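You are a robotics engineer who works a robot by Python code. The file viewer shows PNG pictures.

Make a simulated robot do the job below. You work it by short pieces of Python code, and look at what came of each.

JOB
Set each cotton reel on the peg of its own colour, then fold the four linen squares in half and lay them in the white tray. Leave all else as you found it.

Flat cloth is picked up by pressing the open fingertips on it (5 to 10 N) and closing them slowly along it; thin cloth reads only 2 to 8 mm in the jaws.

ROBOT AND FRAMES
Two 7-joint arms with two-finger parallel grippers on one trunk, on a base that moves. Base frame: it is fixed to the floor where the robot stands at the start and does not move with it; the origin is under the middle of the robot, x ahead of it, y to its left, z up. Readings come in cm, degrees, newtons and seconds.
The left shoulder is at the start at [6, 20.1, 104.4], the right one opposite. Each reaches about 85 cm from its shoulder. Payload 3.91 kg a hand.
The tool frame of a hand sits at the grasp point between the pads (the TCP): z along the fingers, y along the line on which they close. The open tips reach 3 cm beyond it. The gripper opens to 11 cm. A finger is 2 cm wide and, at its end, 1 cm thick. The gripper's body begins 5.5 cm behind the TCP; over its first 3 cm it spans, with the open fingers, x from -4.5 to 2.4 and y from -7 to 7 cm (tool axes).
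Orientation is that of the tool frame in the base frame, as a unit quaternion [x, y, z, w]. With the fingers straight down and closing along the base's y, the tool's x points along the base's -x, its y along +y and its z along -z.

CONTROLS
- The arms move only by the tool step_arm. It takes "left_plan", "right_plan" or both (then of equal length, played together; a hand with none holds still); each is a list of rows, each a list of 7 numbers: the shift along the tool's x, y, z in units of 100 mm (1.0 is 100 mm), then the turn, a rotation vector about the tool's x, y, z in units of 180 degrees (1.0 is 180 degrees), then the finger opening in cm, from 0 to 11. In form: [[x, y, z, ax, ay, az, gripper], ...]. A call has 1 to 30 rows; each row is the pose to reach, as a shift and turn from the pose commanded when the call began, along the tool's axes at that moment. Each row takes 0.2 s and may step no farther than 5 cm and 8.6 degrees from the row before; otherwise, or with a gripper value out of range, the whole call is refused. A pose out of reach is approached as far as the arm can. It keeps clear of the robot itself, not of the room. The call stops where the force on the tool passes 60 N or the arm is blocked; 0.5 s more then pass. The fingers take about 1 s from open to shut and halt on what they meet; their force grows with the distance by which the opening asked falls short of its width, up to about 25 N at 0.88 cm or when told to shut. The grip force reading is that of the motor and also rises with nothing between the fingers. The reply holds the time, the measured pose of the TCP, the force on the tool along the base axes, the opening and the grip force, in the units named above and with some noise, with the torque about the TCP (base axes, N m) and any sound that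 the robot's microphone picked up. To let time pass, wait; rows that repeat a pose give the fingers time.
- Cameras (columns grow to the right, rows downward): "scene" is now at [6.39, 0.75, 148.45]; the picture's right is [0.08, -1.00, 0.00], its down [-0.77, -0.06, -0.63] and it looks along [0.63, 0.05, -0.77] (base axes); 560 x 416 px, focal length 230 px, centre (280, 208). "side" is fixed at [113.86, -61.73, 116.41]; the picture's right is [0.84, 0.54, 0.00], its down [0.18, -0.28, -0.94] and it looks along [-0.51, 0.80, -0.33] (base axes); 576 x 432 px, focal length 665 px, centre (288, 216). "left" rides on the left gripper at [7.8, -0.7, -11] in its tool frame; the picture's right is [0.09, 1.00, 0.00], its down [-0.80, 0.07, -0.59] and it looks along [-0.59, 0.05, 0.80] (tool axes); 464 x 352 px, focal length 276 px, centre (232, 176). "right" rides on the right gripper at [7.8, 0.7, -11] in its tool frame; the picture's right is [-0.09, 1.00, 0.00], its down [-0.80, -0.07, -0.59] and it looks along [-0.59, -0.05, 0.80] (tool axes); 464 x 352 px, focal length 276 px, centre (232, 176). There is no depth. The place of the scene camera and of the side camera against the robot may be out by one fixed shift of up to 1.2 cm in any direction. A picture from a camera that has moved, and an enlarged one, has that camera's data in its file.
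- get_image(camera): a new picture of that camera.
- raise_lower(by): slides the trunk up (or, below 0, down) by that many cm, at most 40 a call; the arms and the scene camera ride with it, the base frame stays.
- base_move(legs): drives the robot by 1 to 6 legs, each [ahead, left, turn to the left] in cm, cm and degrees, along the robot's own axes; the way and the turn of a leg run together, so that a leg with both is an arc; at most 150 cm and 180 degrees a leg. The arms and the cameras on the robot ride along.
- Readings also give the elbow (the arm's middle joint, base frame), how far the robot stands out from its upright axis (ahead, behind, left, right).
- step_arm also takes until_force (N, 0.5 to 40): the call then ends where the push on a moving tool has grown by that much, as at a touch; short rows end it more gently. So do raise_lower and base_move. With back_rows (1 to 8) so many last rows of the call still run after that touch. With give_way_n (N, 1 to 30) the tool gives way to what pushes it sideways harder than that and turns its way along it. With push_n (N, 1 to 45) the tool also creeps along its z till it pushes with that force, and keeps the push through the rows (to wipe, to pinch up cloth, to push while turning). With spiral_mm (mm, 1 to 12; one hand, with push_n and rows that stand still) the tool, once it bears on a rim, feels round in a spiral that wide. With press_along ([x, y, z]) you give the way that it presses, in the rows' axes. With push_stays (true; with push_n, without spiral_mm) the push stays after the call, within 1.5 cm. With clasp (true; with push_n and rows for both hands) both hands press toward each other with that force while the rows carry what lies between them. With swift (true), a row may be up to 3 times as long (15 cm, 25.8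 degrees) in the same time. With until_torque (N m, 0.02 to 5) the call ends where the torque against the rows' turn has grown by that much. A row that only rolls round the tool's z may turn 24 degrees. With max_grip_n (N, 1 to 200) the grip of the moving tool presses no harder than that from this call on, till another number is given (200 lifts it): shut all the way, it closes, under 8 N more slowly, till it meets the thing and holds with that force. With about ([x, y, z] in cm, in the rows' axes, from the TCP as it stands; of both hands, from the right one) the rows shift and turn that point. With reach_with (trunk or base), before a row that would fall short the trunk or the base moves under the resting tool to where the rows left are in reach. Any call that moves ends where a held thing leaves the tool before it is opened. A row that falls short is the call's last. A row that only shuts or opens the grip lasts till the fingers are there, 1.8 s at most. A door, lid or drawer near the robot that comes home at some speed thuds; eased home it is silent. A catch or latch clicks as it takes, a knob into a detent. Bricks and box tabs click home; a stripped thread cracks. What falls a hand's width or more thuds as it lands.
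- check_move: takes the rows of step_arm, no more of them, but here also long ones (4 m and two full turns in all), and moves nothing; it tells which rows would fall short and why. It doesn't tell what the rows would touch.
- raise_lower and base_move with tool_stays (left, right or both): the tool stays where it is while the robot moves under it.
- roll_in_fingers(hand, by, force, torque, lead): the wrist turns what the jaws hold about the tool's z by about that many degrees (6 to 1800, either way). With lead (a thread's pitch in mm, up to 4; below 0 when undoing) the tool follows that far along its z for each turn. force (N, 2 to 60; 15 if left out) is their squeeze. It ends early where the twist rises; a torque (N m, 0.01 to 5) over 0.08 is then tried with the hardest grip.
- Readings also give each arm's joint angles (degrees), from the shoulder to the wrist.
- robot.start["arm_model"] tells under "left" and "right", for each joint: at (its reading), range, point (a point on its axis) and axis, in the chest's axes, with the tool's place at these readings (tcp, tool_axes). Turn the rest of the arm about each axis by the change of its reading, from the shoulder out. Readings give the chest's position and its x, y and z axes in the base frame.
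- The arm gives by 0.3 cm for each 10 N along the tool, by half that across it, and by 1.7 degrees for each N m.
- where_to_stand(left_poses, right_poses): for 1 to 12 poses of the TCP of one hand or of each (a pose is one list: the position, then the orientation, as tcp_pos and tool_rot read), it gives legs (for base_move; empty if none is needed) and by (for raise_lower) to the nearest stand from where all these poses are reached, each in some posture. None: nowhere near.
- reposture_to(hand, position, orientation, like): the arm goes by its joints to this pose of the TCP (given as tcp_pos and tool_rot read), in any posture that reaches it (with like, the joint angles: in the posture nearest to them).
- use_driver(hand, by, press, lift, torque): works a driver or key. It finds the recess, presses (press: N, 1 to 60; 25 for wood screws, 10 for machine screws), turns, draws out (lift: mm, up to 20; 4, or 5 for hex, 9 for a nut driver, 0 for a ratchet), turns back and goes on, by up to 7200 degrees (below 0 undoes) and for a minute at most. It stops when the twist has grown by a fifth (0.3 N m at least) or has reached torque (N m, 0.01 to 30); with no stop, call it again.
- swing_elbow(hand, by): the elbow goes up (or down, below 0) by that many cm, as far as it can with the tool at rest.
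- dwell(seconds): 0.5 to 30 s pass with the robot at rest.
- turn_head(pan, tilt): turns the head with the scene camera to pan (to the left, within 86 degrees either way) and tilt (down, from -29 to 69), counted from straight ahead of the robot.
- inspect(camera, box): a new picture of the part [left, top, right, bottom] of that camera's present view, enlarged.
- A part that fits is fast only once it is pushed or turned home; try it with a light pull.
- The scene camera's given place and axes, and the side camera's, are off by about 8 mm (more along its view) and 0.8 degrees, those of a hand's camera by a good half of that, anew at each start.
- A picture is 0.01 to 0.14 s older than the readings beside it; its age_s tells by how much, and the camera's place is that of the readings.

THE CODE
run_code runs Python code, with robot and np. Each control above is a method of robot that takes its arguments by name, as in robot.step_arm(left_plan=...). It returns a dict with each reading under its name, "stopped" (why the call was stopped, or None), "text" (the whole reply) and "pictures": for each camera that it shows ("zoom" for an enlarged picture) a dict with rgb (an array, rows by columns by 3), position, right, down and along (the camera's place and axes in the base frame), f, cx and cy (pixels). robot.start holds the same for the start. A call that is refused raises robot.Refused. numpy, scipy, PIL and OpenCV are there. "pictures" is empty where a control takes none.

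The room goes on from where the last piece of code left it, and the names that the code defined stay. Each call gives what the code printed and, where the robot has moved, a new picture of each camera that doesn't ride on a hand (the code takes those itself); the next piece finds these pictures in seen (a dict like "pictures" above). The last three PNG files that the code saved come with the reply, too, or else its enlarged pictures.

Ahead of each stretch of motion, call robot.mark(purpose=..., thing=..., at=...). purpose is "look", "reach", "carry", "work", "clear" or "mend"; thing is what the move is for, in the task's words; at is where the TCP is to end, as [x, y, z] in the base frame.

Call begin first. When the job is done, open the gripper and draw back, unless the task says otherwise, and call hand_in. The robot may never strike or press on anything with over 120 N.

Request:
begin()

```text
The code runs in /workdir/runs/start0.
time: 0.0
left_tcp_pos: [52.59, 26.02, 99.44]
left_tool_rot: [0.001, 1.0, 0.0, 0.001]
left_ft_force: [0.0, 0.0, 0.0]
left_ft_torque: [0.0, 0.0, 0.0]
left_finger_gap: 11.0
left_grasp_force: 0.0
left_joint angles: [-0.8, 31.3, -1.5, 81.7, -20.8, 68.0, 7.4]
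left_elbow: [23.6, 29.8, 131.7]
right_tcp_pos: [49.68, -12.99, 96.52]
right_tool_rot: [0.0, 1.0, 0.001, -0.001]
right_ft_force: [0.0, 0.0, 0.0]
right_ft_torque: [0.0, 0.0, 0.0]
right_finger_gap: 11.0
right_grasp_force: 0.1
right_joint angles: [-7.4, 35.5, 9.8, 90.4, -28.1, 63.2, 30.5]
right_elbow: [25.4, -27.2, 131.2]
trunk travel left (down, up): [-48.8, 10.2]
robot x, y, heading: [0.12, -0.16, -0.0]
stands out: [57.0, 29.0, 36.0, 34.0]
chest position: [0.23, 0.03, 104.42]
chest axes: [[1.0, 0.0, -0.0022], [0.0, 1.0, -0.0003], [0.0022, 0.0003, 1.0]]
head pan, tilt: [4.5, 50.6]
at 0 s; pictures: scene, side
```

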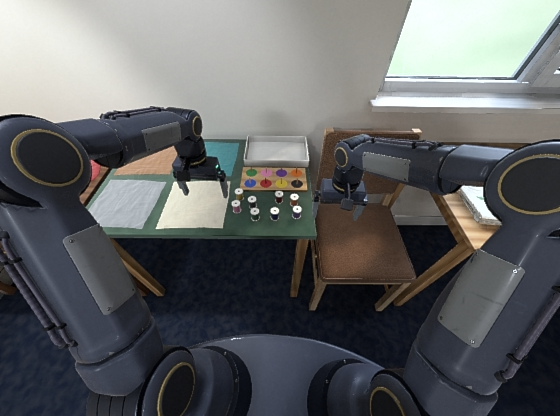

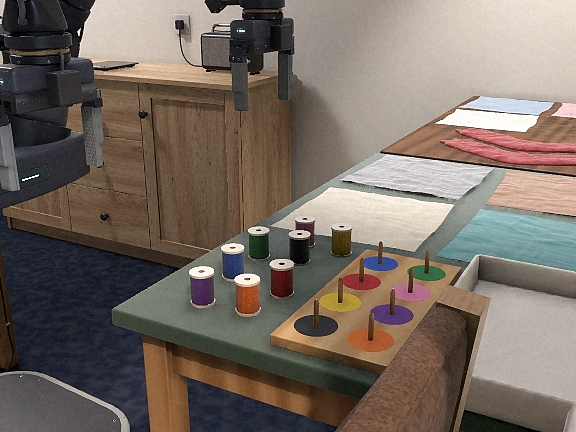

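```python
from PIL import Image
import json
print(robot.start.keys())
print(robot.start['arm_model'])
def save(p,name,s=1):
    im=Image.fromarray(np.asarray(p['rgb']).astype(np.uint8))
    if s!=1: im=im.resize((im.width*s,im.height*s),Image.LANCZOS)
    im.save(name)
def caminfo(p): return {k:(np.round(v,3).tolist() if k!='rgb' else v.shape) for k,v in p.items()}
for k,p in robot.start['pictures'].items(): print(k,caminfo(p))
z1=robot.inspect(camera='scene',box=[220,125,325,235])['pictures']['zoom']; print(caminfo(z1)); save(z1,'z1.png')
z2=robot.inspect(camera='scene',box=[70,120,250,245])['pictures']['zoom']; save(z2,'z2.png')
z3=robot.inspect(camera='side',box=[170,200,470,380])['pictures']['zoom']; save(z3,'z3.png');print(caminfo(z3))
```

```text
dict_keys(['stopped', 'text', 'time', 'left_tcp_pos', 'left_tool_rot', 'left_ft_force', 'left_ft_torque', 'left_finger_gap', 'left_grasp_force', 'left_joint angles', 'left_elbow', 'right_tcp_pos', 'right_tool_rot', 'right_ft_force', 'right_ft_torque', 'right_finger_gap', 'right_grasp_force', 'right_joint angles', 'right_elbow', 'trunk travel left (down, up)', 'robot x, y, heading', 'stands out', 'chest position', 'chest axes', 'head pan, tilt', 'pictures', 'arm_model'])
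{'left': {'at': [-0.81, 31.3, -1.47, 81.67, -20.84, 68.02, 7.43], 'range': [[-129.0, 129.0], [-84.0, 118.0], [-147.0, 147.0], [2.0, 152.0], [-164.0, 164.0], [-115.0, 115.0], [-172.0, 172.0]], 'point': [[5.8, 14.6, -15.08], [5.77, 20.11, 0.04], [11.01, 23.01, 8.22], [23.26, 29.78, 27.3], [32.47, 28.56, 23.62], [52.02, 25.97, 15.79], [52.06, 25.97, 8.79]], 'axis': [[-0.0021, 0.3427, 0.9395], [0.015, 0.9394, -0.3426], [-0.5177, -0.2858, -0.8064], [-0.007, 0.9439, -0.3301], [-0.9215, 0.122, 0.3687], [0.1315, 0.9913, 0.0006], [-0.0062, 0.0002, 1.0]], 'slides': [False, False, False, False, False, False, False], 'tcp': [52.14, 25.96, -4.7], 'tool_axes': [[-1.0, 0.0022, -0.0062], [0.0022, 1.0, -0.0002], [0.0062, -0.0002, -1.0]]}, 'right': {'at': [-7.45, 35.45, 9.78, 90.44, -28.1, 63.22, 30.52], 'range': [[-129.0, 129.0], [-84.0, 118.0], [-147.0, 147.0], [2.0, 152.0], [-164.0, 164.0], [-115.0, 115.0], [-172.0, 172.0]], 'point': [[5.8, -14.64, -15.09], [5.77, -20.17, 0.03], [11.58, -22.29, 8.06], [25.14, -27.23, 26.81], [32.84, -22.7, 22.34], [49.19, -13.08, 12.84], [49.21, -13.06, 5.84]], 'axis': [[0.0021, 0.3431, -0.9393], [-0.1304, 0.9314, 0.34], [0.5733, -0.2089, 0.7923], [-0.2659, 0.8672, 0.4211], [0.7706, 0.4537, -0.4477], [-0.5074, 0.8617, -0.0001], [0.0028, 0.0015, -1.0]], 'slides': [False, False, False, False, False, False, False], 'tcp': [49.24, -13.04, -7.66], 'tool_axes': [[-1.0, 0.0006, -0.0028], [0.0006, 1.0, 0.0015], [0.0028, 0.0015, -1.0]]}}
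scene {'position': [6.39, 0.75, 148.45], 'right': [0.078, -0.997, 0.0], 'down': [-0.771, -0.061, -0.634], 'along': [0.632, 0.05, -0.774], 'f': 230.4, 'cx': 280.0, 'cy': 208.0, 'age_s': 0.042, 'rgb': (416, 560, 3)}
right {'position': [41.89, -12.35, 107.44], 'right': [0.09, 0.996, 0.0], 'down': [0.802, -0.073, 0.592], 'along': [0.59, -0.053, -0.806], 'f': 275.6, 'cx': 232.0, 'cy': 176.0, 'age_s': 0.034, 'rgb': (352, 464, 3)}
left {'position': [44.89, 25.4, 110.37], 'right': [-0.084, 0.996, -0.001], 'down': [0.801, 0.068, 0.595], 'along': [0.593, 0.049, -0.804], 'f': 275.6, 'cx': 232.0, 'cy': 176.0, 'age_s': 0.037, 'rgb': (352, 464, 3)}
side {'position': [113.86, -61.73, 116.41], 'right': [0.842, 0.539, 0.0], 'down': [0.177, -0.277, -0.944], 'along': [-0.509, 0.795, -0.328], 'f': 665.2, 'cx': 288.0, 'cy': 216.0, 'age_s': 0.033, 'rgb': (432, 576, 3)}
{'position': [6.39, 0.75, 148.45], 'right': [0.078, -0.997, 0.0], 'down': [-0.771, -0.061, -0.634], 'along': [0.632, 0.05, -0.774], 'f': 871.3, 'cx': 308.4, 'cy': 313.9, 'age_s': 0.042, 'rgb': (416, 560, 3)}
{'position': [113.86, -61.73, 116.41], 'right': [0.842, 0.539, 0.0], 'down': [0.177, -0.277, -0.944], 'along': [-0.509, 0.795, -0.328], 'f': 1277.2, 'cx': 226.6, 'cy': 73.9, 'age_s': 0.033, 'rgb': (432, 576, 3)}
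at 0 s; pictures: z1.png, z2.png, z3.png
```

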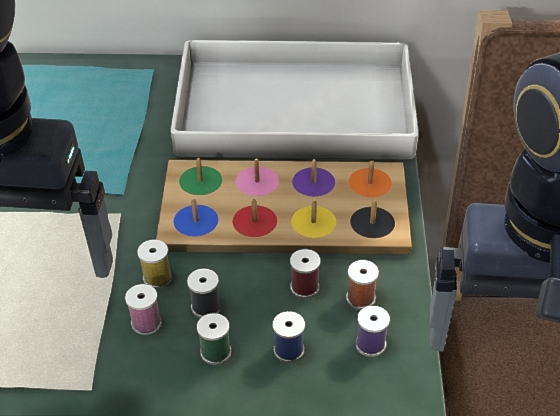

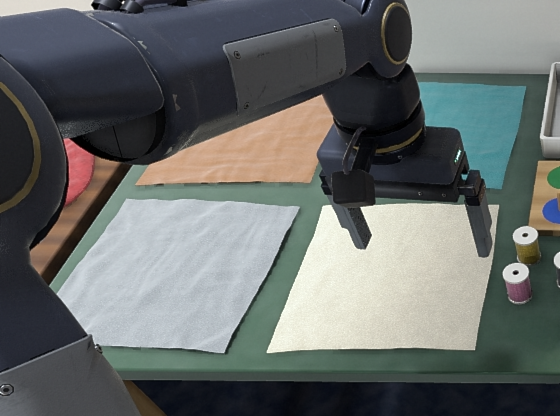

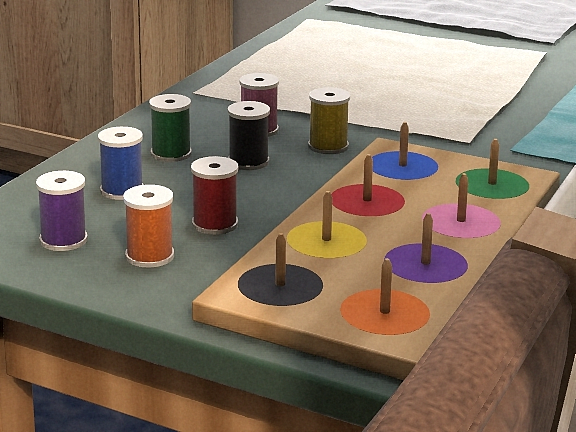

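```python
L0=robot.get_image(camera='left')['pictures']['left']; R0=robot.get_image(camera='right')['pictures']['right']
save(L0,'l0.png',2); save(R0,'r0.png',2)
z4=robot.inspect(camera='side',box=[256,70,576,310])['pictures']['zoom']; save(z4,'z4.png',2)
print(robot.start['text'])
```

```text
time: 0.0
left_tcp_pos: [52.59, 26.02, 99.44]
left_tool_rot: [0.001, 1.0, 0.0, 0.001]
left_ft_force: [0.0, 0.0, 0.0]
left_ft_torque: [0.0, 0.0, 0.0]
left_finger_gap: 11.0
left_grasp_force: 0.0
left_joint angles: [-0.8, 31.3, -1.5, 81.7, -20.8, 68.0, 7.4]
left_elbow: [23.6, 29.8, 131.7]
right_tcp_pos: [49.68, -12.99, 96.52]
right_tool_rot: [0.0, 1.0, 0.001, -0.001]
right_ft_force: [0.0, 0.0, 0.0]
right_ft_torque: [0.0, 0.0, 0.0]
right_finger_gap: 11.0
right_grasp_force: 0.1
right_joint angles: [-7.4, 35.5, 9.8, 90.4, -28.1, 63.2, 30.5]
right_elbow: [25.4, -27.2, 131.2]
trunk travel left (down, up): [-48.8, 10.2]
robot x, y, heading: [0.12, -0.16, -0.0]
stands out: [57.0, 29.0, 36.0, 34.0]
chest position: [0.23, 0.03, 104.42]
chest axes: [[1.0, 0.0, -0.0022], [0.0, 1.0, -0.0003], [0.0022, 0.0003, 1.0]]
head pan, tilt: [4.5, 50.6]
at 0 s; pictures: l0.png, r0.png, z4.png
```

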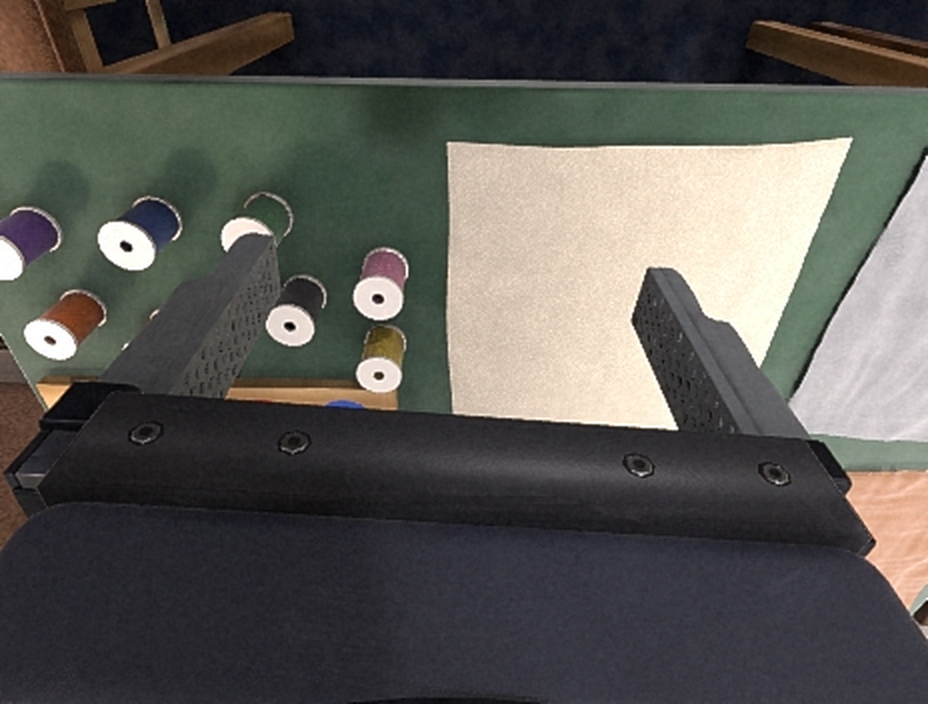

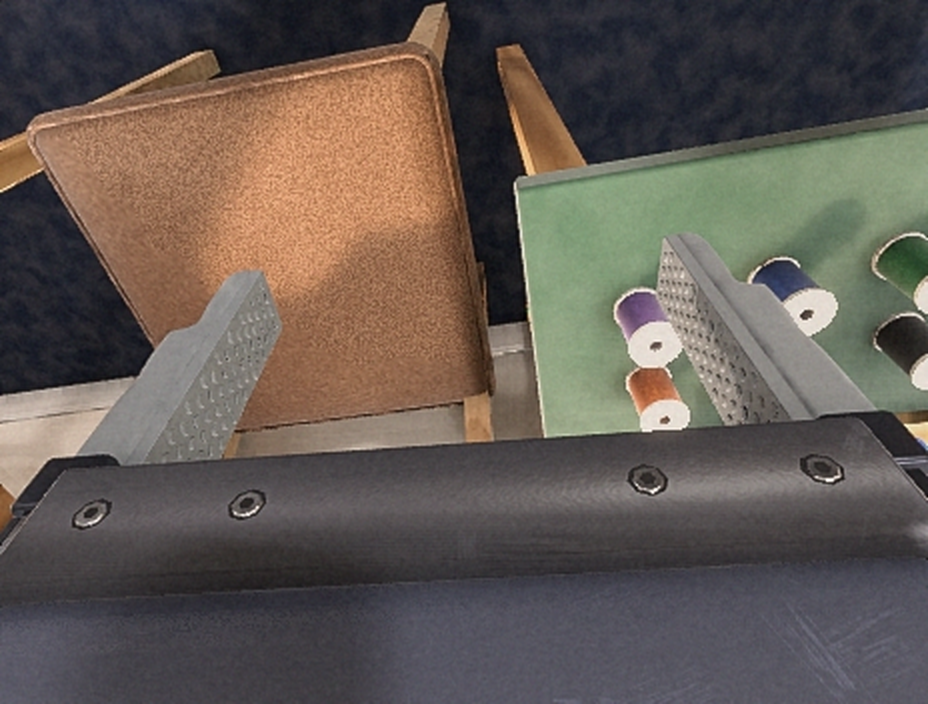

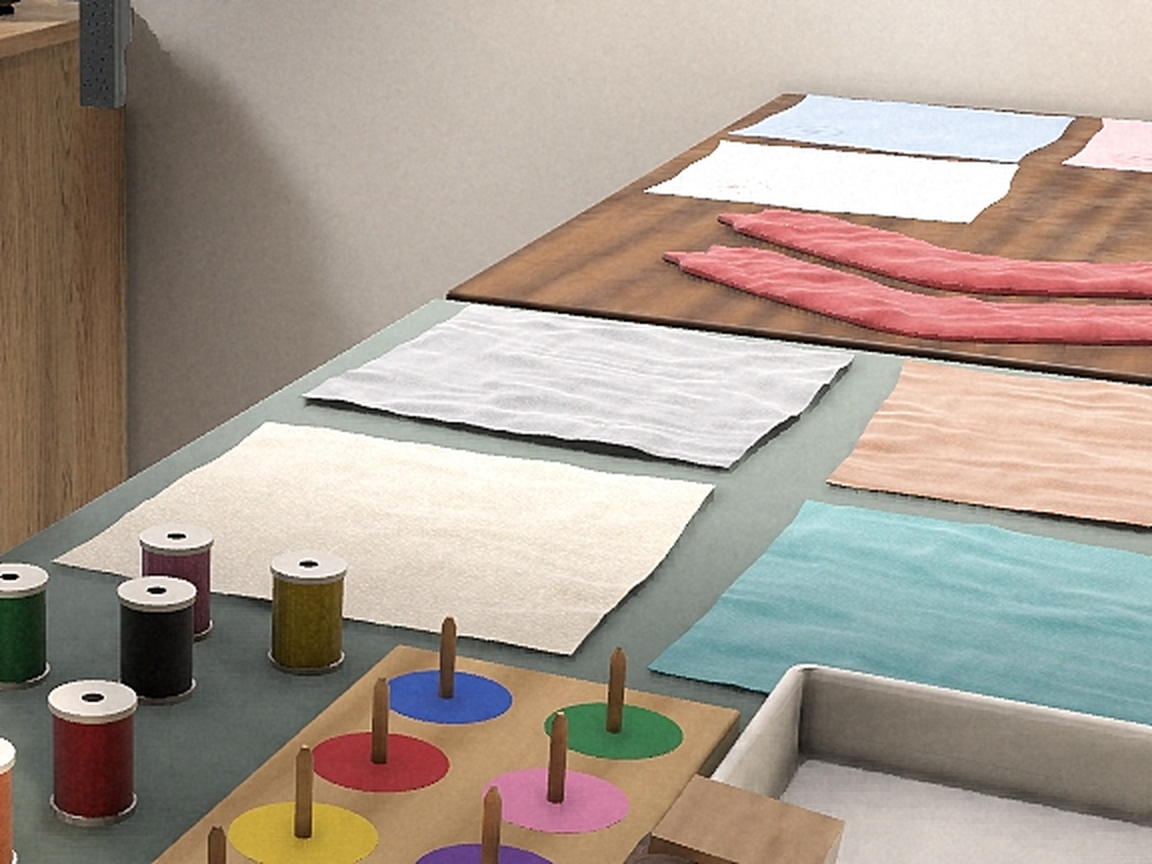

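```python
def zoom(cam,box,name=None,s=2):
    p=robot.inspect(camera=cam,box=box)['pictures']['zoom']
    if name: save(p,name,s)
    return p
A1=zoom('scene',[224,160,318,230],'a1.png')
A2=zoom('side',[180,208,360,343],'a2.png')
A3=zoom('side',[280,230,460,365],'a3.png')
for p in (A1,A2,A3): print(caminfo(p))
```

```text
{'position': [6.39, 0.75, 148.45], 'right': [0.078, -0.997, 0.0], 'down': [-0.771, -0.061, -0.634], 'along': [0.632, 0.05, -0.774], 'f': 1369.2, 'cx': 333.5, 'cy': 285.3, 'age_s': 0.042, 'rgb': (416, 560, 3)}
{'position': [113.86, -61.73, 116.41], 'right': [0.842, 0.539, 0.0], 'down': [0.177, -0.277, -0.944], 'along': [-0.509, 0.795, -0.328], 'f': 2128.7, 'cx': 345.6, 'cy': 25.6, 'age_s': 0.033, 'rgb': (432, 576, 3)}
{'position': [113.86, -61.73, 116.41], 'right': [0.842, 0.539, 0.0], 'down': [0.177, -0.277, -0.944], 'along': [-0.509, 0.795, -0.328], 'f': 2128.7, 'cx': 25.6, 'cy': -44.8, 'age_s': 0.033, 'rgb': (432, 576, 3)}
at 0 s; pictures: a1.png, a2.png, a3.png
```

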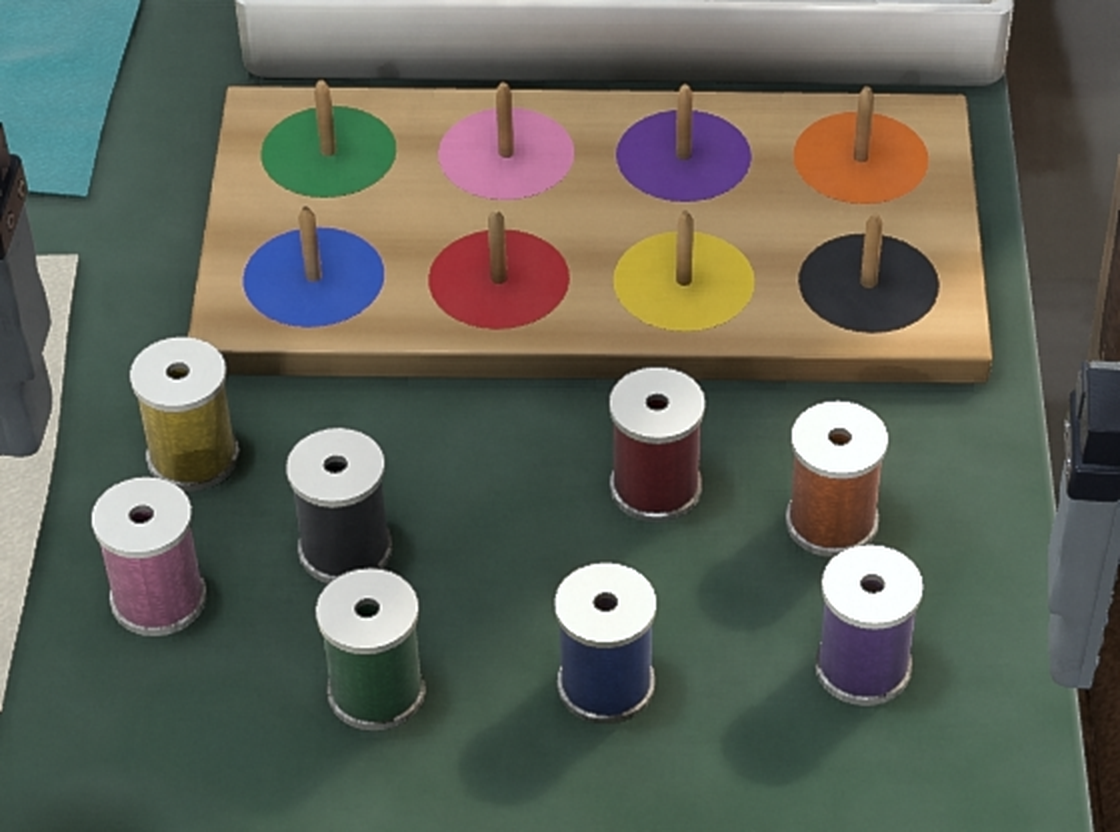

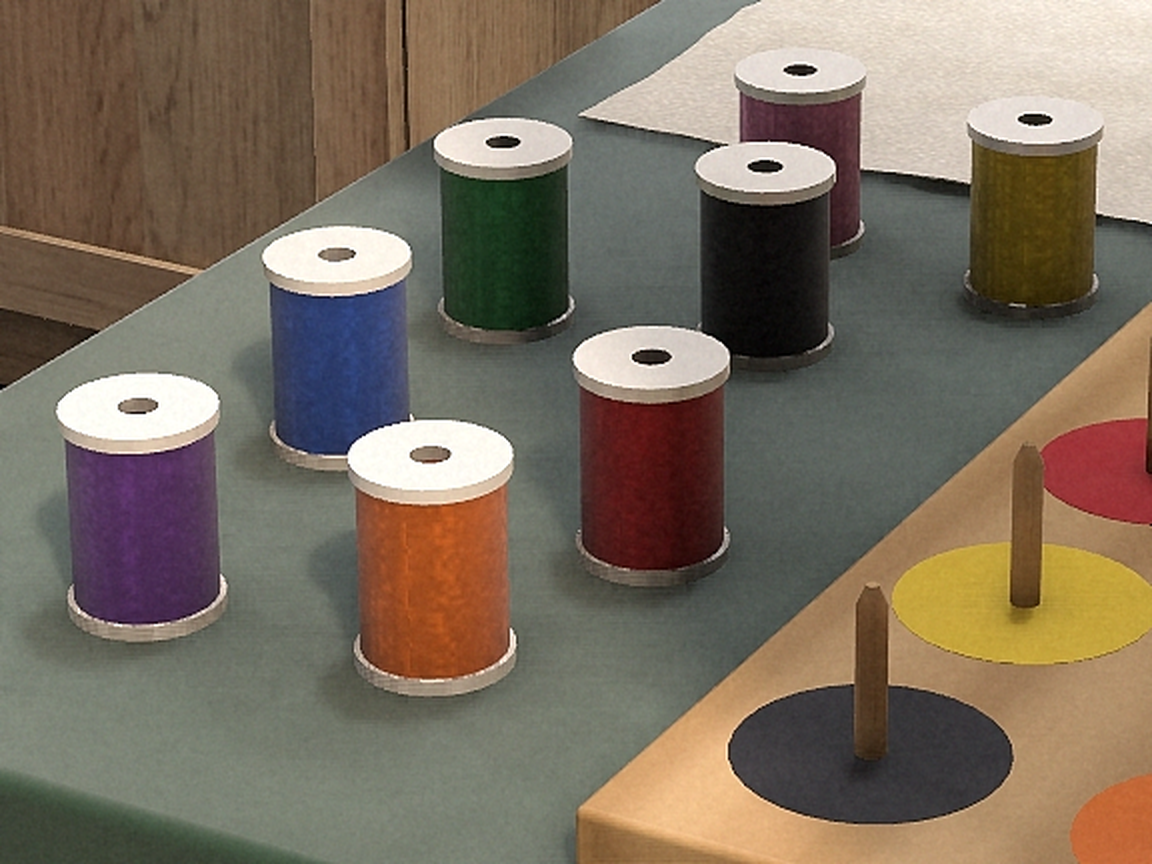

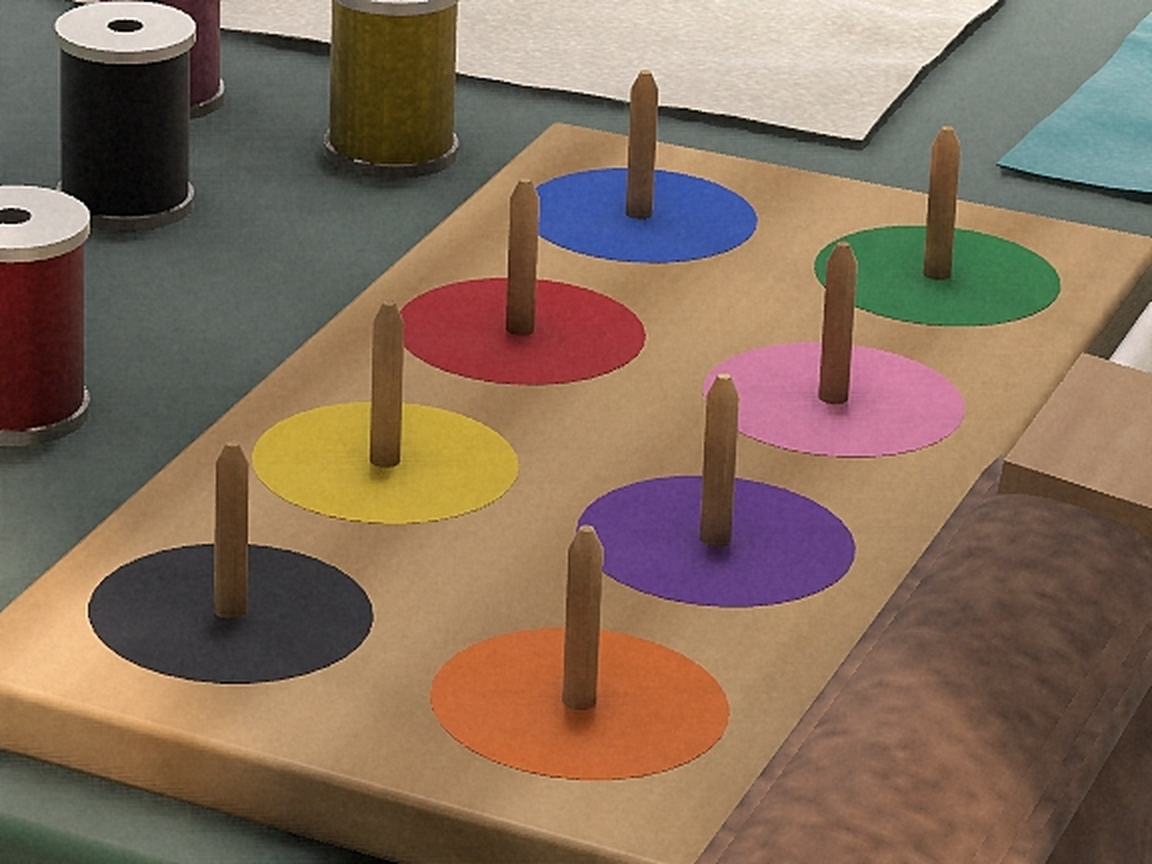

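```python
def ray(p,u,v,s=1):
    # u,v in picture enlarged by s (continuous coords)
    u=u/s; v=v/s
    d=np.array(p['along'])+np.array(p['right'])*(u-p['cx'])/p['f']+np.array(p['down'])*(v-p['cy'])/p['f']
    return np.array(p['position'],float),d/np.linalg.norm(d)
def tri(rays):
    A=np.zeros((3,3));b=np.zeros(3)
    for o,d in rays:
        M=np.eye(3)-np.outer(d,d);A+=M;b+=M@o
    X=np.linalg.solve(A,b)
    return X,[round(float(np.linalg.norm(np.cross(X-o,d))),2) for o,d in rays]
def onz(p,u,v,z,s=1):
    o,d=ray(p,u,v,s); return o+d*(z-o[2])/d[2]
def proj(p,X,s=1):
    d=np.array(X)-np.array(p['position']); z=d@np.array(p['along'])
    return np.array([p['cx']+p['f']*(d@np.array(p['right']))/z,p['cy']+p['f']*(d@np.array(p['down']))/z])*s
reel_sc=dict(yellow=(177.5,370.5),pink=(141.5,514.5),black=(335.5,464),green=(367,607.5),blue=(605.5,601.5),red=(657,401.5),orange=(840,436.5),purple=(872.5,583.5))
reel_sd=dict(yellow=(1035,119),pink=(800,70),black=(765,166),green=(503,142),blue=(337,254),red=(651,357),orange=(430,454),purple=(138,405.5))
peg_sc=dict(green=(322,82),pink=(503.5,84),purple=(684,86),orange=(866,88),blue=(306.5,209),red=(497,213),yellow=(685,213),black=(875,217))
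peg_sd=dict(green=(946,128),pink=(842,244),purple=(723,376),orange=(586,528),blue=(645,72),red=(525,181),yellow=(389,304),black=(232,446))
disc_sc=dict(green=(328.5,151),pink=(506.5,153),purple=(684,155),orange=(861,157),blue=(314,276),red=(499,278),yellow=(684,280),black=(869,282))
disc_sd=dict(green=(937,274),pink=(834,398),purple=(716,539),orange=(579,702),blue=(639,213),red=(520,330),yellow=(385,461),black=(231,611))
for k in reel_sc:
    X,e=tri([ray(A1,*reel_sc[k],2),ray(A2,*reel_sd[k],2)]); print('reel',k,X.round(2),e)
for k in reel_sc:
    X,e=tri([ray(A1,*peg_sc[k],2),ray(A3,*peg_sd[k],2)]); Y,e2=tri([ray(A1,*disc_sc[k],2),ray(A3,*disc_sd[k],2)]); print('peg',k,X.round(2),e,Y.round(2),e2)
B1=zoom('left',[0,70,232,220],'b1.png'); B2=zoom('right',[280,90,464,230],'b2.png')
print(caminfo(B1),caminfo(B2))
```

```text
reel yellow [69.17 22.57 81.28] [0.48, 0.48]
reel pink [62.67 22.49 81.33] [0.47, 0.47]
reel black [65.34 16.57 81.27] [0.44, 0.44]
reel green [59.35 14.61 81.32] [0.39, 0.39]
reel blue [60.17  7.14 81.24] [0.34, 0.34]
reel red [69.    6.23 81.13] [0.37, 0.37]
reel orange [6.787e+01 3.000e-02 8.108e+01] [0.31, 0.31]
reel purple [61.55 -1.27 81.14] [0.26, 0.26]
peg yellow [78.    5.97 81.39] [0.41, 0.41] [78.02  5.98 78.  ] [0.39, 0.39]
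peg pink [84.44 13.22 81.45] [0.48, 0.48] [84.46 13.28 78.01] [0.48, 0.48]
peg black [78.41 -0.78 81.26] [0.38, 0.38] [78.47 -0.77 77.91] [0.34, 0.34]
peg green [83.98 19.96 81.53] [0.52, 0.52] [83.99 20.05 78.09] [0.5, 0.5]
peg blue [77.12 19.43 81.56] [0.52, 0.52] [77.13 19.5  78.17] [0.48, 0.48]
peg red [77.54 12.68 81.45] [0.51, 0.51] [77.59 12.74 78.07] [0.43, 0.43]
peg orange [85.32 -0.25 81.28] [0.38, 0.38] [85.34 -0.25 77.82] [0.37, 0.37]
peg purple [84.88  6.51 81.36] [0.42, 0.42] [84.91  6.51 77.92] [0.44, 0.44]
{'position': [44.89, 25.4, 110.37], 'right': [-0.084, 0.996, -0.001], 'down': [0.801, 0.068, 0.595], 'along': [0.593, 0.049, -0.804], 'f': 551.3, 'cx': 464.0, 'cy': 238.0, 'age_s': 0.037, 'rgb': (352, 464, 3)} {'position': [41.89, -12.35, 107.44], 'right': [0.09, 0.996, 0.0], 'down': [0.802, -0.073, 0.592], 'along': [0.59, -0.053, -0.806], 'f': 693.1, 'cx': -119.3, 'cy': 216.2, 'age_s': 0.034, 'rgb': (352, 464, 3)}
at 0 s; pictures: b1.png, b2.png
```

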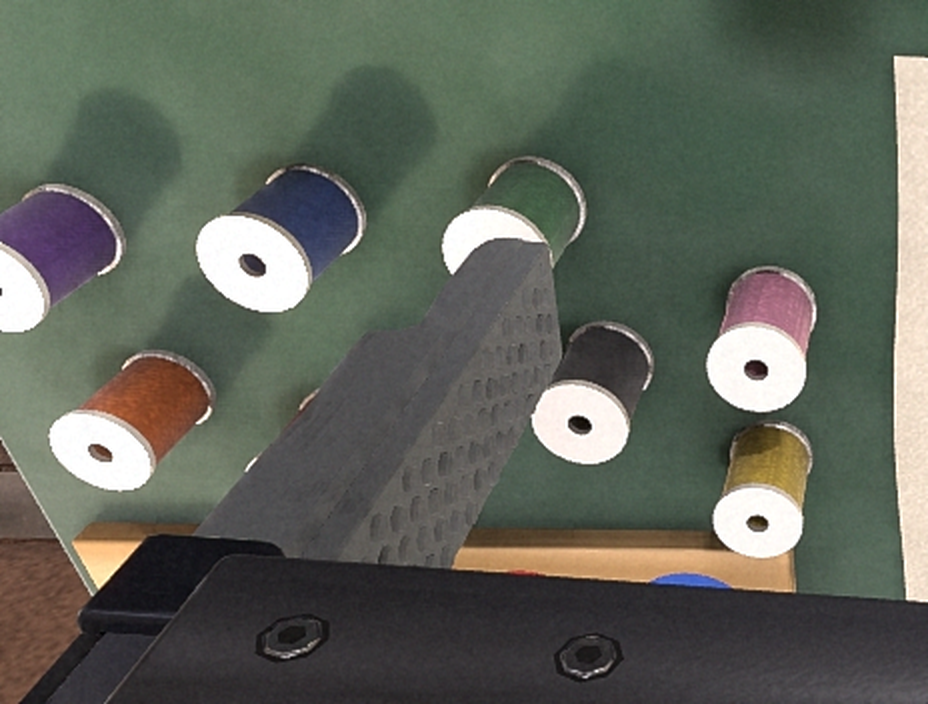

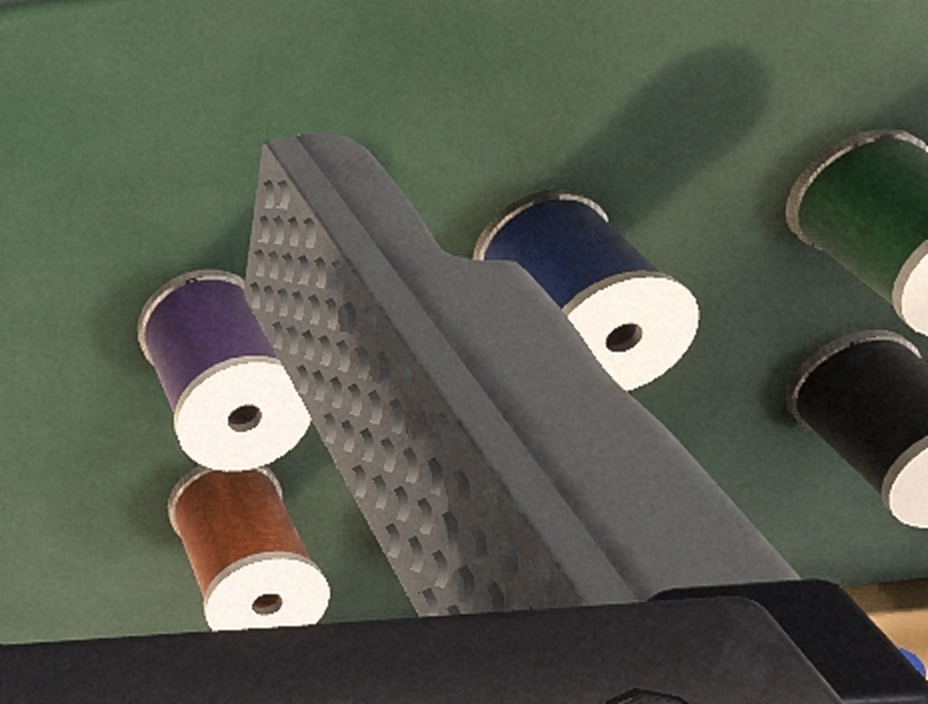

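```python
from scipy.optimize import least_squares
from scipy.spatial.transform import Rotation as Rot
OBS=[]  # (cam, picture, point name, u, v (native px of that picture), sigma px)
def addobs(cam,p,name,u,v,s=2,sig=0.6): OBS.append((cam,{k:p[k] for k in p if k!='rgb'},name,u/s,v/s,sig))
for k in reel_sc:
    addobs('scene',A1,'r_'+k,*reel_sc[k]); addobs('side',A2,'r_'+k,*reel_sd[k])
    addobs('scene',A1,'p_'+k,*peg_sc[k],sig=1); addobs('side',A3,'p_'+k,*peg_sd[k],sig=1)
    addobs('scene',A1,'d_'+k,*disc_sc[k]); addobs('side',A3,'d_'+k,*disc_sd[k],sig=1)
for k,uv in dict(blue=(253,264.5),orange=(100,452),black=(579.5,424),pink=(756,369),yellow=(757.5,523)).items(): addobs('left',B1,'r_'+k,*uv)
for k,uv in dict(blue=(624,337.5),orange=(266,603.5),purple=(244.5,417.5)).items(): addobs('right',B2,'r_'+k,*uv)
CAMS=['scene','side','left','right']
CE={c:np.zeros(6) for c in CAMS}
def corr(cam,p,e=None):
    e=CE[cam] if e is None else e
    Rm=np.array([p['right'],p['down'],p['along']],float).T
    U,_,Vt=np.linalg.svd(Rm); Rm=U@Vt
    R2=Rm@Rot.from_rotvec(np.radians(e[3:])).as_matrix()
    q=dict(p); q['position']=np.array(p['position'])+Rm@e[:3]; q['right'],q['down'],q['along']=R2.T
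    return q
PTS={}; PRI=[]
def BA(verbose=True):
    names=sorted({o[2] for o in OBS})
    for n in names:
        if n not in PTS: PTS[n]=tri([ray(corr(o[0],o[1]),o[3],o[4]) for o in OBS if o[2]==n])[0]
    x0=np.concatenate([CE[c] for c in CAMS]+[PTS[n] for n in names])
    def res(x):
        E={c:x[6*i:6*i+6] for i,c in enumerate(CAMS)}
        P={n:x[24+3*i:27+3*i] for i,n in enumerate(names)}
        r=[];cache={}
        for c,p,n,u,v,sg in OBS:
            key=(c,tuple(p['position']),tuple(p['along']),p['f'],p['cx'],p['cy'])
            if key not in cache: cache[key]=corr(c,p,E[c])
            r+=list((proj(cache[key],P[n])-[u,v])/sg)
        for c in CAMS:
            sp,sr=(0.7,0.5) if c in('scene','side') else (0.28,0.28)
            r+=list(E[c][:3]/sp)+list(E[c][3:]/sr)
        for pre in('r_','p_','d_'):
            zs=np.array([P[n][2] for n in names if n.startswith(pre)]); r+=list((zs-zs.mean())/0.02)
        for k in reel_sc: r+=list((P['p_'+k][:2]-P['d_'+k][:2])/0.02)
        for n,val,sg in PRI: r+=list((P[n]-val)/np.array(sg))
        return np.array(r)
    s=least_squares(res,x0)
    for i,c in enumerate(CAMS): CE[c]=s.x[6*i:6*i+6]
    for i,n in enumerate(names): PTS[n]=s.x[24+3*i:27+3*i]
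    cov=np.linalg.inv(s.jac.T@s.jac); sd=np.sqrt(np.diag(cov))
    if verbose:
        print('cost',s.cost,'n',len(s.fun))
        for c in CAMS: print(c,CE[c].round(2))
        for i,n in enumerate(names):
            if not n.startswith('d_') or n=='d_red': print(n,PTS[n].round(2),sd[24+3*i:27+3*i].round(2))
    return s
np.set_printoptions(suppress=True,linewidth=150)
s=BA()
print(s.fun[:2*len(OBS)].reshape(-1,2)[-8:].round(1))
T1=zoom('scene',[226,120,326,194],'t1.png'); T2=zoom('side',[376,240,576,432],'t2.png'); T3=zoom('scene',[70,120,250,250],'t3.png')
```

```text
cost 12.429105731612378 n 176
scene [ 0.1  -0.16  0.58  0.01  0.67 -0.2 ]
side [ 0.04  1.27  0.2  -0.45 -0.14  0.23]
left [ 0.09  0.05 -0.63  0.01 -0.15 -0.15]
right [-0.    0.02  0.36  0.04 -0.11  0.12]
d_red [78.43 11.37 76.94] [0.29 0.23 0.3 ]
p_black [79.39 -2.2  80.31] [0.29 0.23 0.29]
p_blue [77.96 18.16 80.32] [0.29 0.25 0.29]
p_green [84.74 18.65 80.32] [0.31 0.26 0.29]
p_orange [86.19 -1.7  80.32] [0.31 0.24 0.29]
p_pink [85.23 11.86 80.32] [0.31 0.24 0.29]
p_purple [85.71  5.09 80.32] [0.31 0.24 0.29]
p_red [78.43 11.37 80.32] [0.29 0.23 0.29]
p_yellow [78.92  4.6  80.32] [0.29 0.23 0.29]
r_black [66.26 15.34 79.96] [0.25 0.23 0.29]
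r_blue [61.17  5.93 79.96] [0.23 0.21 0.29]
r_green [60.3  13.43 79.96] [0.23 0.22 0.29]
r_orange [68.91 -1.31 79.96] [0.25 0.21 0.29]
r_pink [63.57 21.31 79.95] [0.24 0.24 0.29]
r_purple [62.64 -2.57 79.96] [0.23 0.21 0.29]
r_red [69.98  4.92 79.95] [0.25 0.22 0.29]
r_yellow [70.03 21.33 79.96] [0.26 0.24 0.29]
[[-0.5 -0.4]
 [-0.1  0.3]
 [ 0.1  0.2]
 [ 0.1  0.1]
 [ 0.4 -0.1]
 [-0.3  0.5]
 [ 0.1 -0.3]
 [ 0.1 -0.2]]
at 0 s; pictures: t1.png, t2.png, t3.png
```

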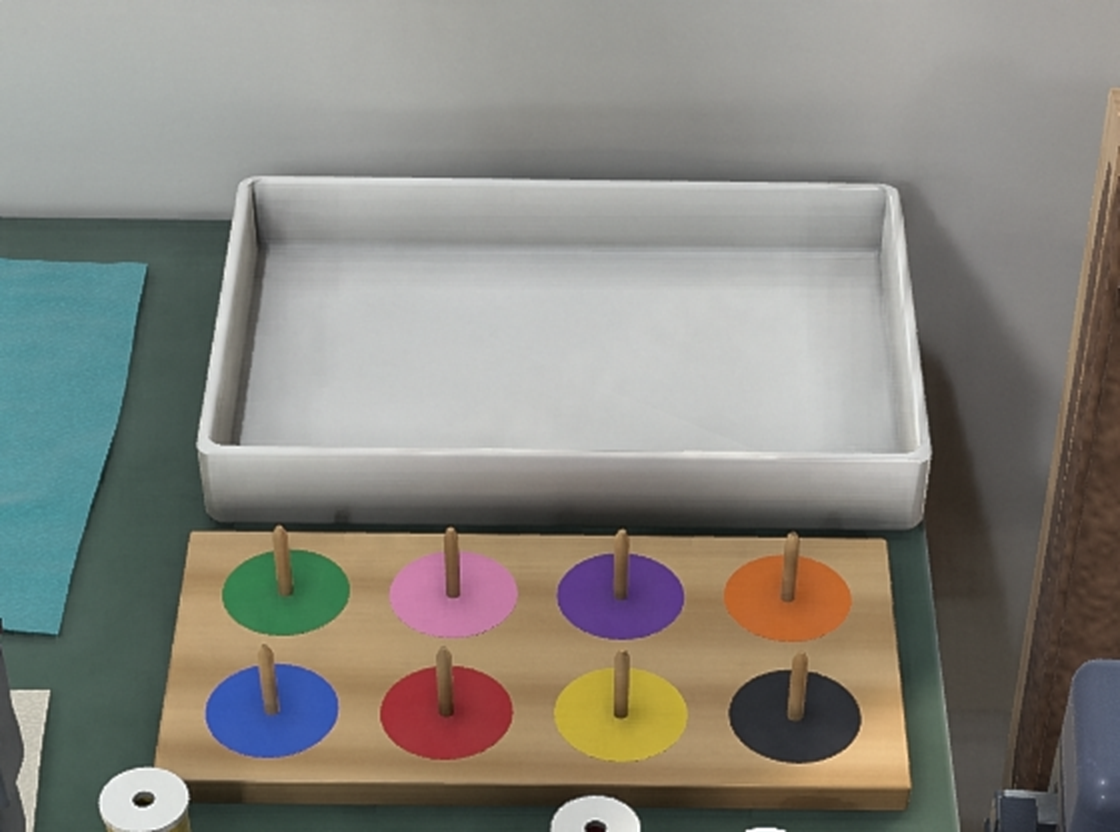

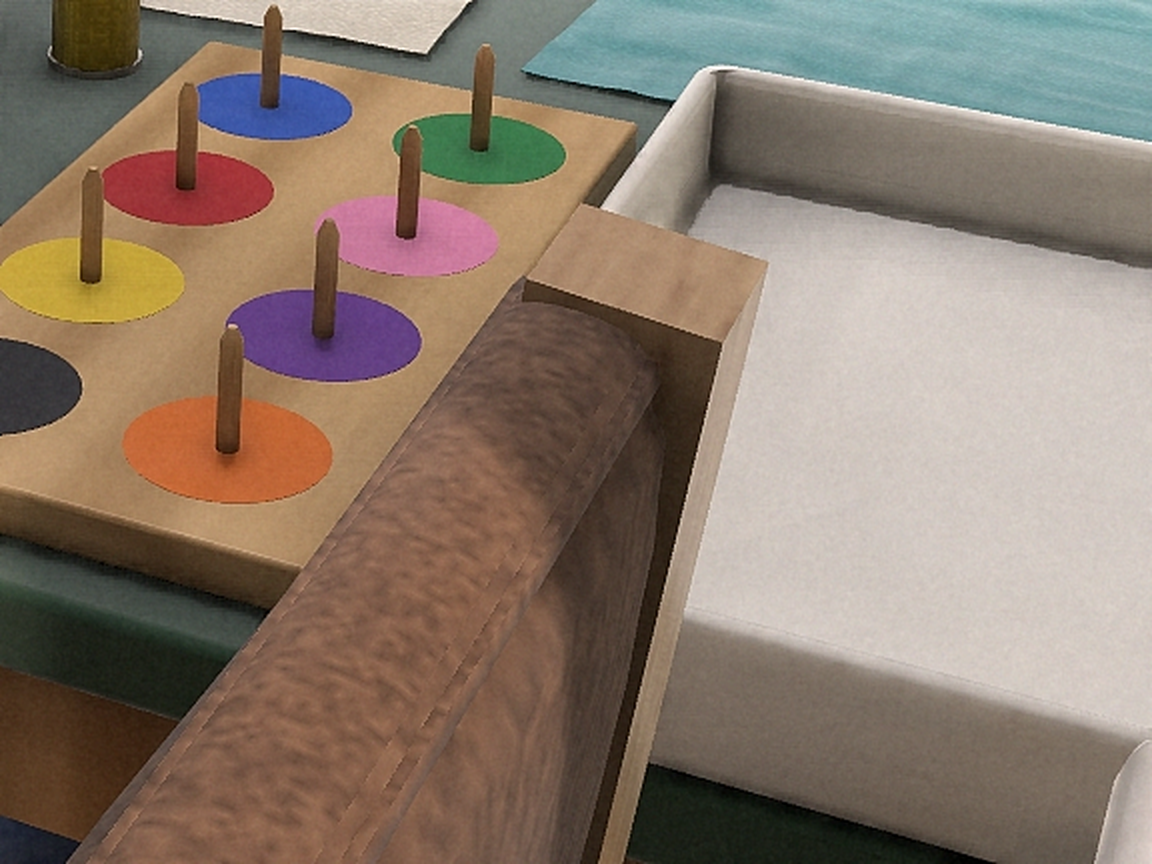

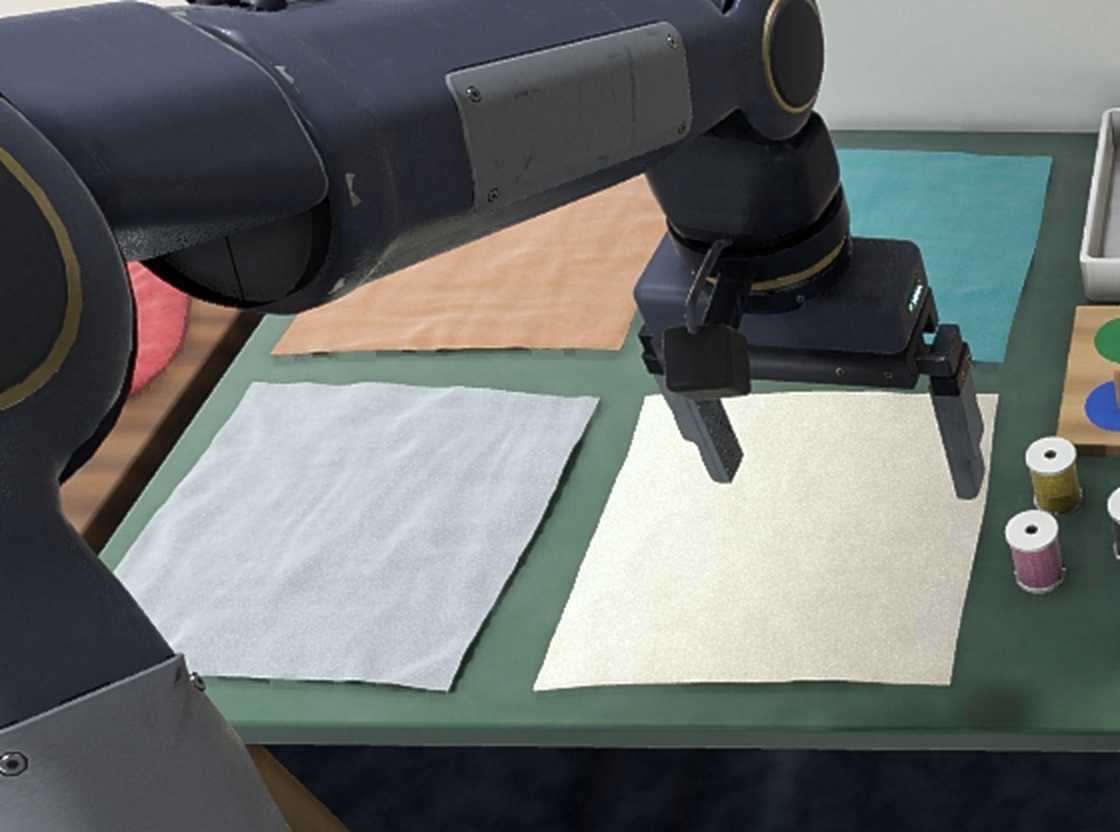

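```python
cA1,cA2,cA3=corr('scene',A1),corr('side',A2),corr('side',A3)
cT1,cT2,cT3=corr('scene',T1),corr('side',T2),corr('scene',T3)
P=PTS['r_purple']; a=onz(cA2,56,408,P[2],2); b=onz(cA2,220,403,P[2],2); print('dia',np.linalg.norm(a-b)); print('hole',np.linalg.norm(onz(cA2,118,406,P[2],2)-onz(cA2,158,405,P[2],2)))
dirv=np.array([*(cA2['position']-P)[:2],0]);dirv/=np.linalg.norm(dirv)
for h in (4.2,4.4,4.6,4.8): print(h,proj(cA2,P+dirv*1.65-[0,0,h],2))
P=PTS['d_black']; print('peg dia',np.linalg.norm(onz(cA3,215,611,P[2],2)-onz(cA3,247,611,P[2],2)))
X,e=tri([ray(cT1,203,443,2),ray(cT2,712,68,2)]);print('tray near-left rim',X,e); zr=X[2]
for uv in [(203,445),(925,455),(893,186),(245,180)]: print('rim',onz(cT1,*uv,zr,2).round(1))
ZT=75.45
for uv in [(262,243),(878,250)]: print('floor',onz(cT1,*uv,ZT+.4,2).round(1))
print('floor side',onz(cT2,712,183,ZT+.4,2))
print('table back',onz(cT1,10,218,ZT,2),'front',onz(cT3,300,728,ZT,2),onz(cT3,1100,735,ZT,2),'left',onz(cT3,262,316,ZT,2),onz(cT3,100,555,ZT,2),'right',onz(cT1,955,800,ZT,2))
for n,cs in dict(cream=[(535,690),(950,686),(998,395),(645,396)],grey=[(450,690),(600,398),(252,382)],orange=[(272,354),(622,349)],teal=[(1003,361),(1052,157)]).items():
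    print(n,[onz(cT3,*c,ZT+.2,2)[:2].round(1).tolist() for c in cs])
X,e=tri([ray(cT1,1115,90,2),ray(cT2,768,262,2)]);print('chair post',X,e)
for uv in [(768,262),(583,204),(525,278),(720,343)]: print(onz(cT2,*uv,X[2],2).round(1))
q=[0,1,0,0]
print(robot.where_to_stand(right_poses=[[86,-2,88]+q,[61,6,80]+q,[62,-2,80]+q,[86,12,86]+q],left_poses=[[85,19,88]+q,[60,13,80]+q,[63,21,80]+q,[79,-2,86]+q])['text'])
q=[0.7071,0.7071,0,0]
print(robot.where_to_stand(right_poses=[[97,30,79]+q],left_poses=[[97,50,79]+[-0.7071,0.7071,0,0]])['text'])
S0=robot.get_image(camera='scene')['pictures']['scene']; save(S0,'s0.png',2)
zoom('side',[400,85,576,190],'z5.png'); zoom('side',[0,150,330,432],'z6.png');
```

```text
dia 3.257030803557276
hole 0.7950836551420941
4.2 [150.01352715 632.27503129]
4.4 [150.48687925 641.25622348]
4.6 [150.95948305 650.22321772]
4.8 [151.43134033 659.17604766]
peg dia 0.5844188378469384
tray near-left rim [90.52318077 22.7385478  79.49666214] [0.11, 0.11]
rim [90.6 22.8 79.5]
rim [92.5 -7.1 79.5]
rim [111.8  -5.7  79.5]
rim [109.6  24.2  79.5]
floor [110.   23.8  75.9]
floor [112.1  -5.3  75.9]
floor side [90.93104113 22.26875588 75.85      ]
table back [111.47845686  36.21442927  75.45      ] front [48.46730554 62.70337202 75.45      ] [51.81673761 15.50590804 75.45      ] left [83.34103999 84.26441346 75.45      ] [60.1469873  82.30863332 75.45      ] right [76.79357503 -8.57378583 75.45      ]
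cream [[52.1, 49.9], [54.4, 25.1], [79.5, 27.5], [77.3, 52.5]]
grey [[51.7, 55.0], [76.8, 55.6], [76.3, 81.0]]
orange [[79.2, 81.1], [81.9, 56.0]]
teal [[83.0, 27.9], [108.2, 29.0]]
chair post [101.75025727 -13.4068748   91.13168342] [0.13, 0.13]
[101.8 -13.2  91.1]
[ 98.2 -12.6  91.1]
[ 98.4 -16.   91.1]
[102.  -16.6  91.1]
legs: None
by: None
legs: [[45.0, 30.0, 0.0]]
by: 10.0
at 0 s; pictures: scene, side, s0.png, z5.png, z6.png
```

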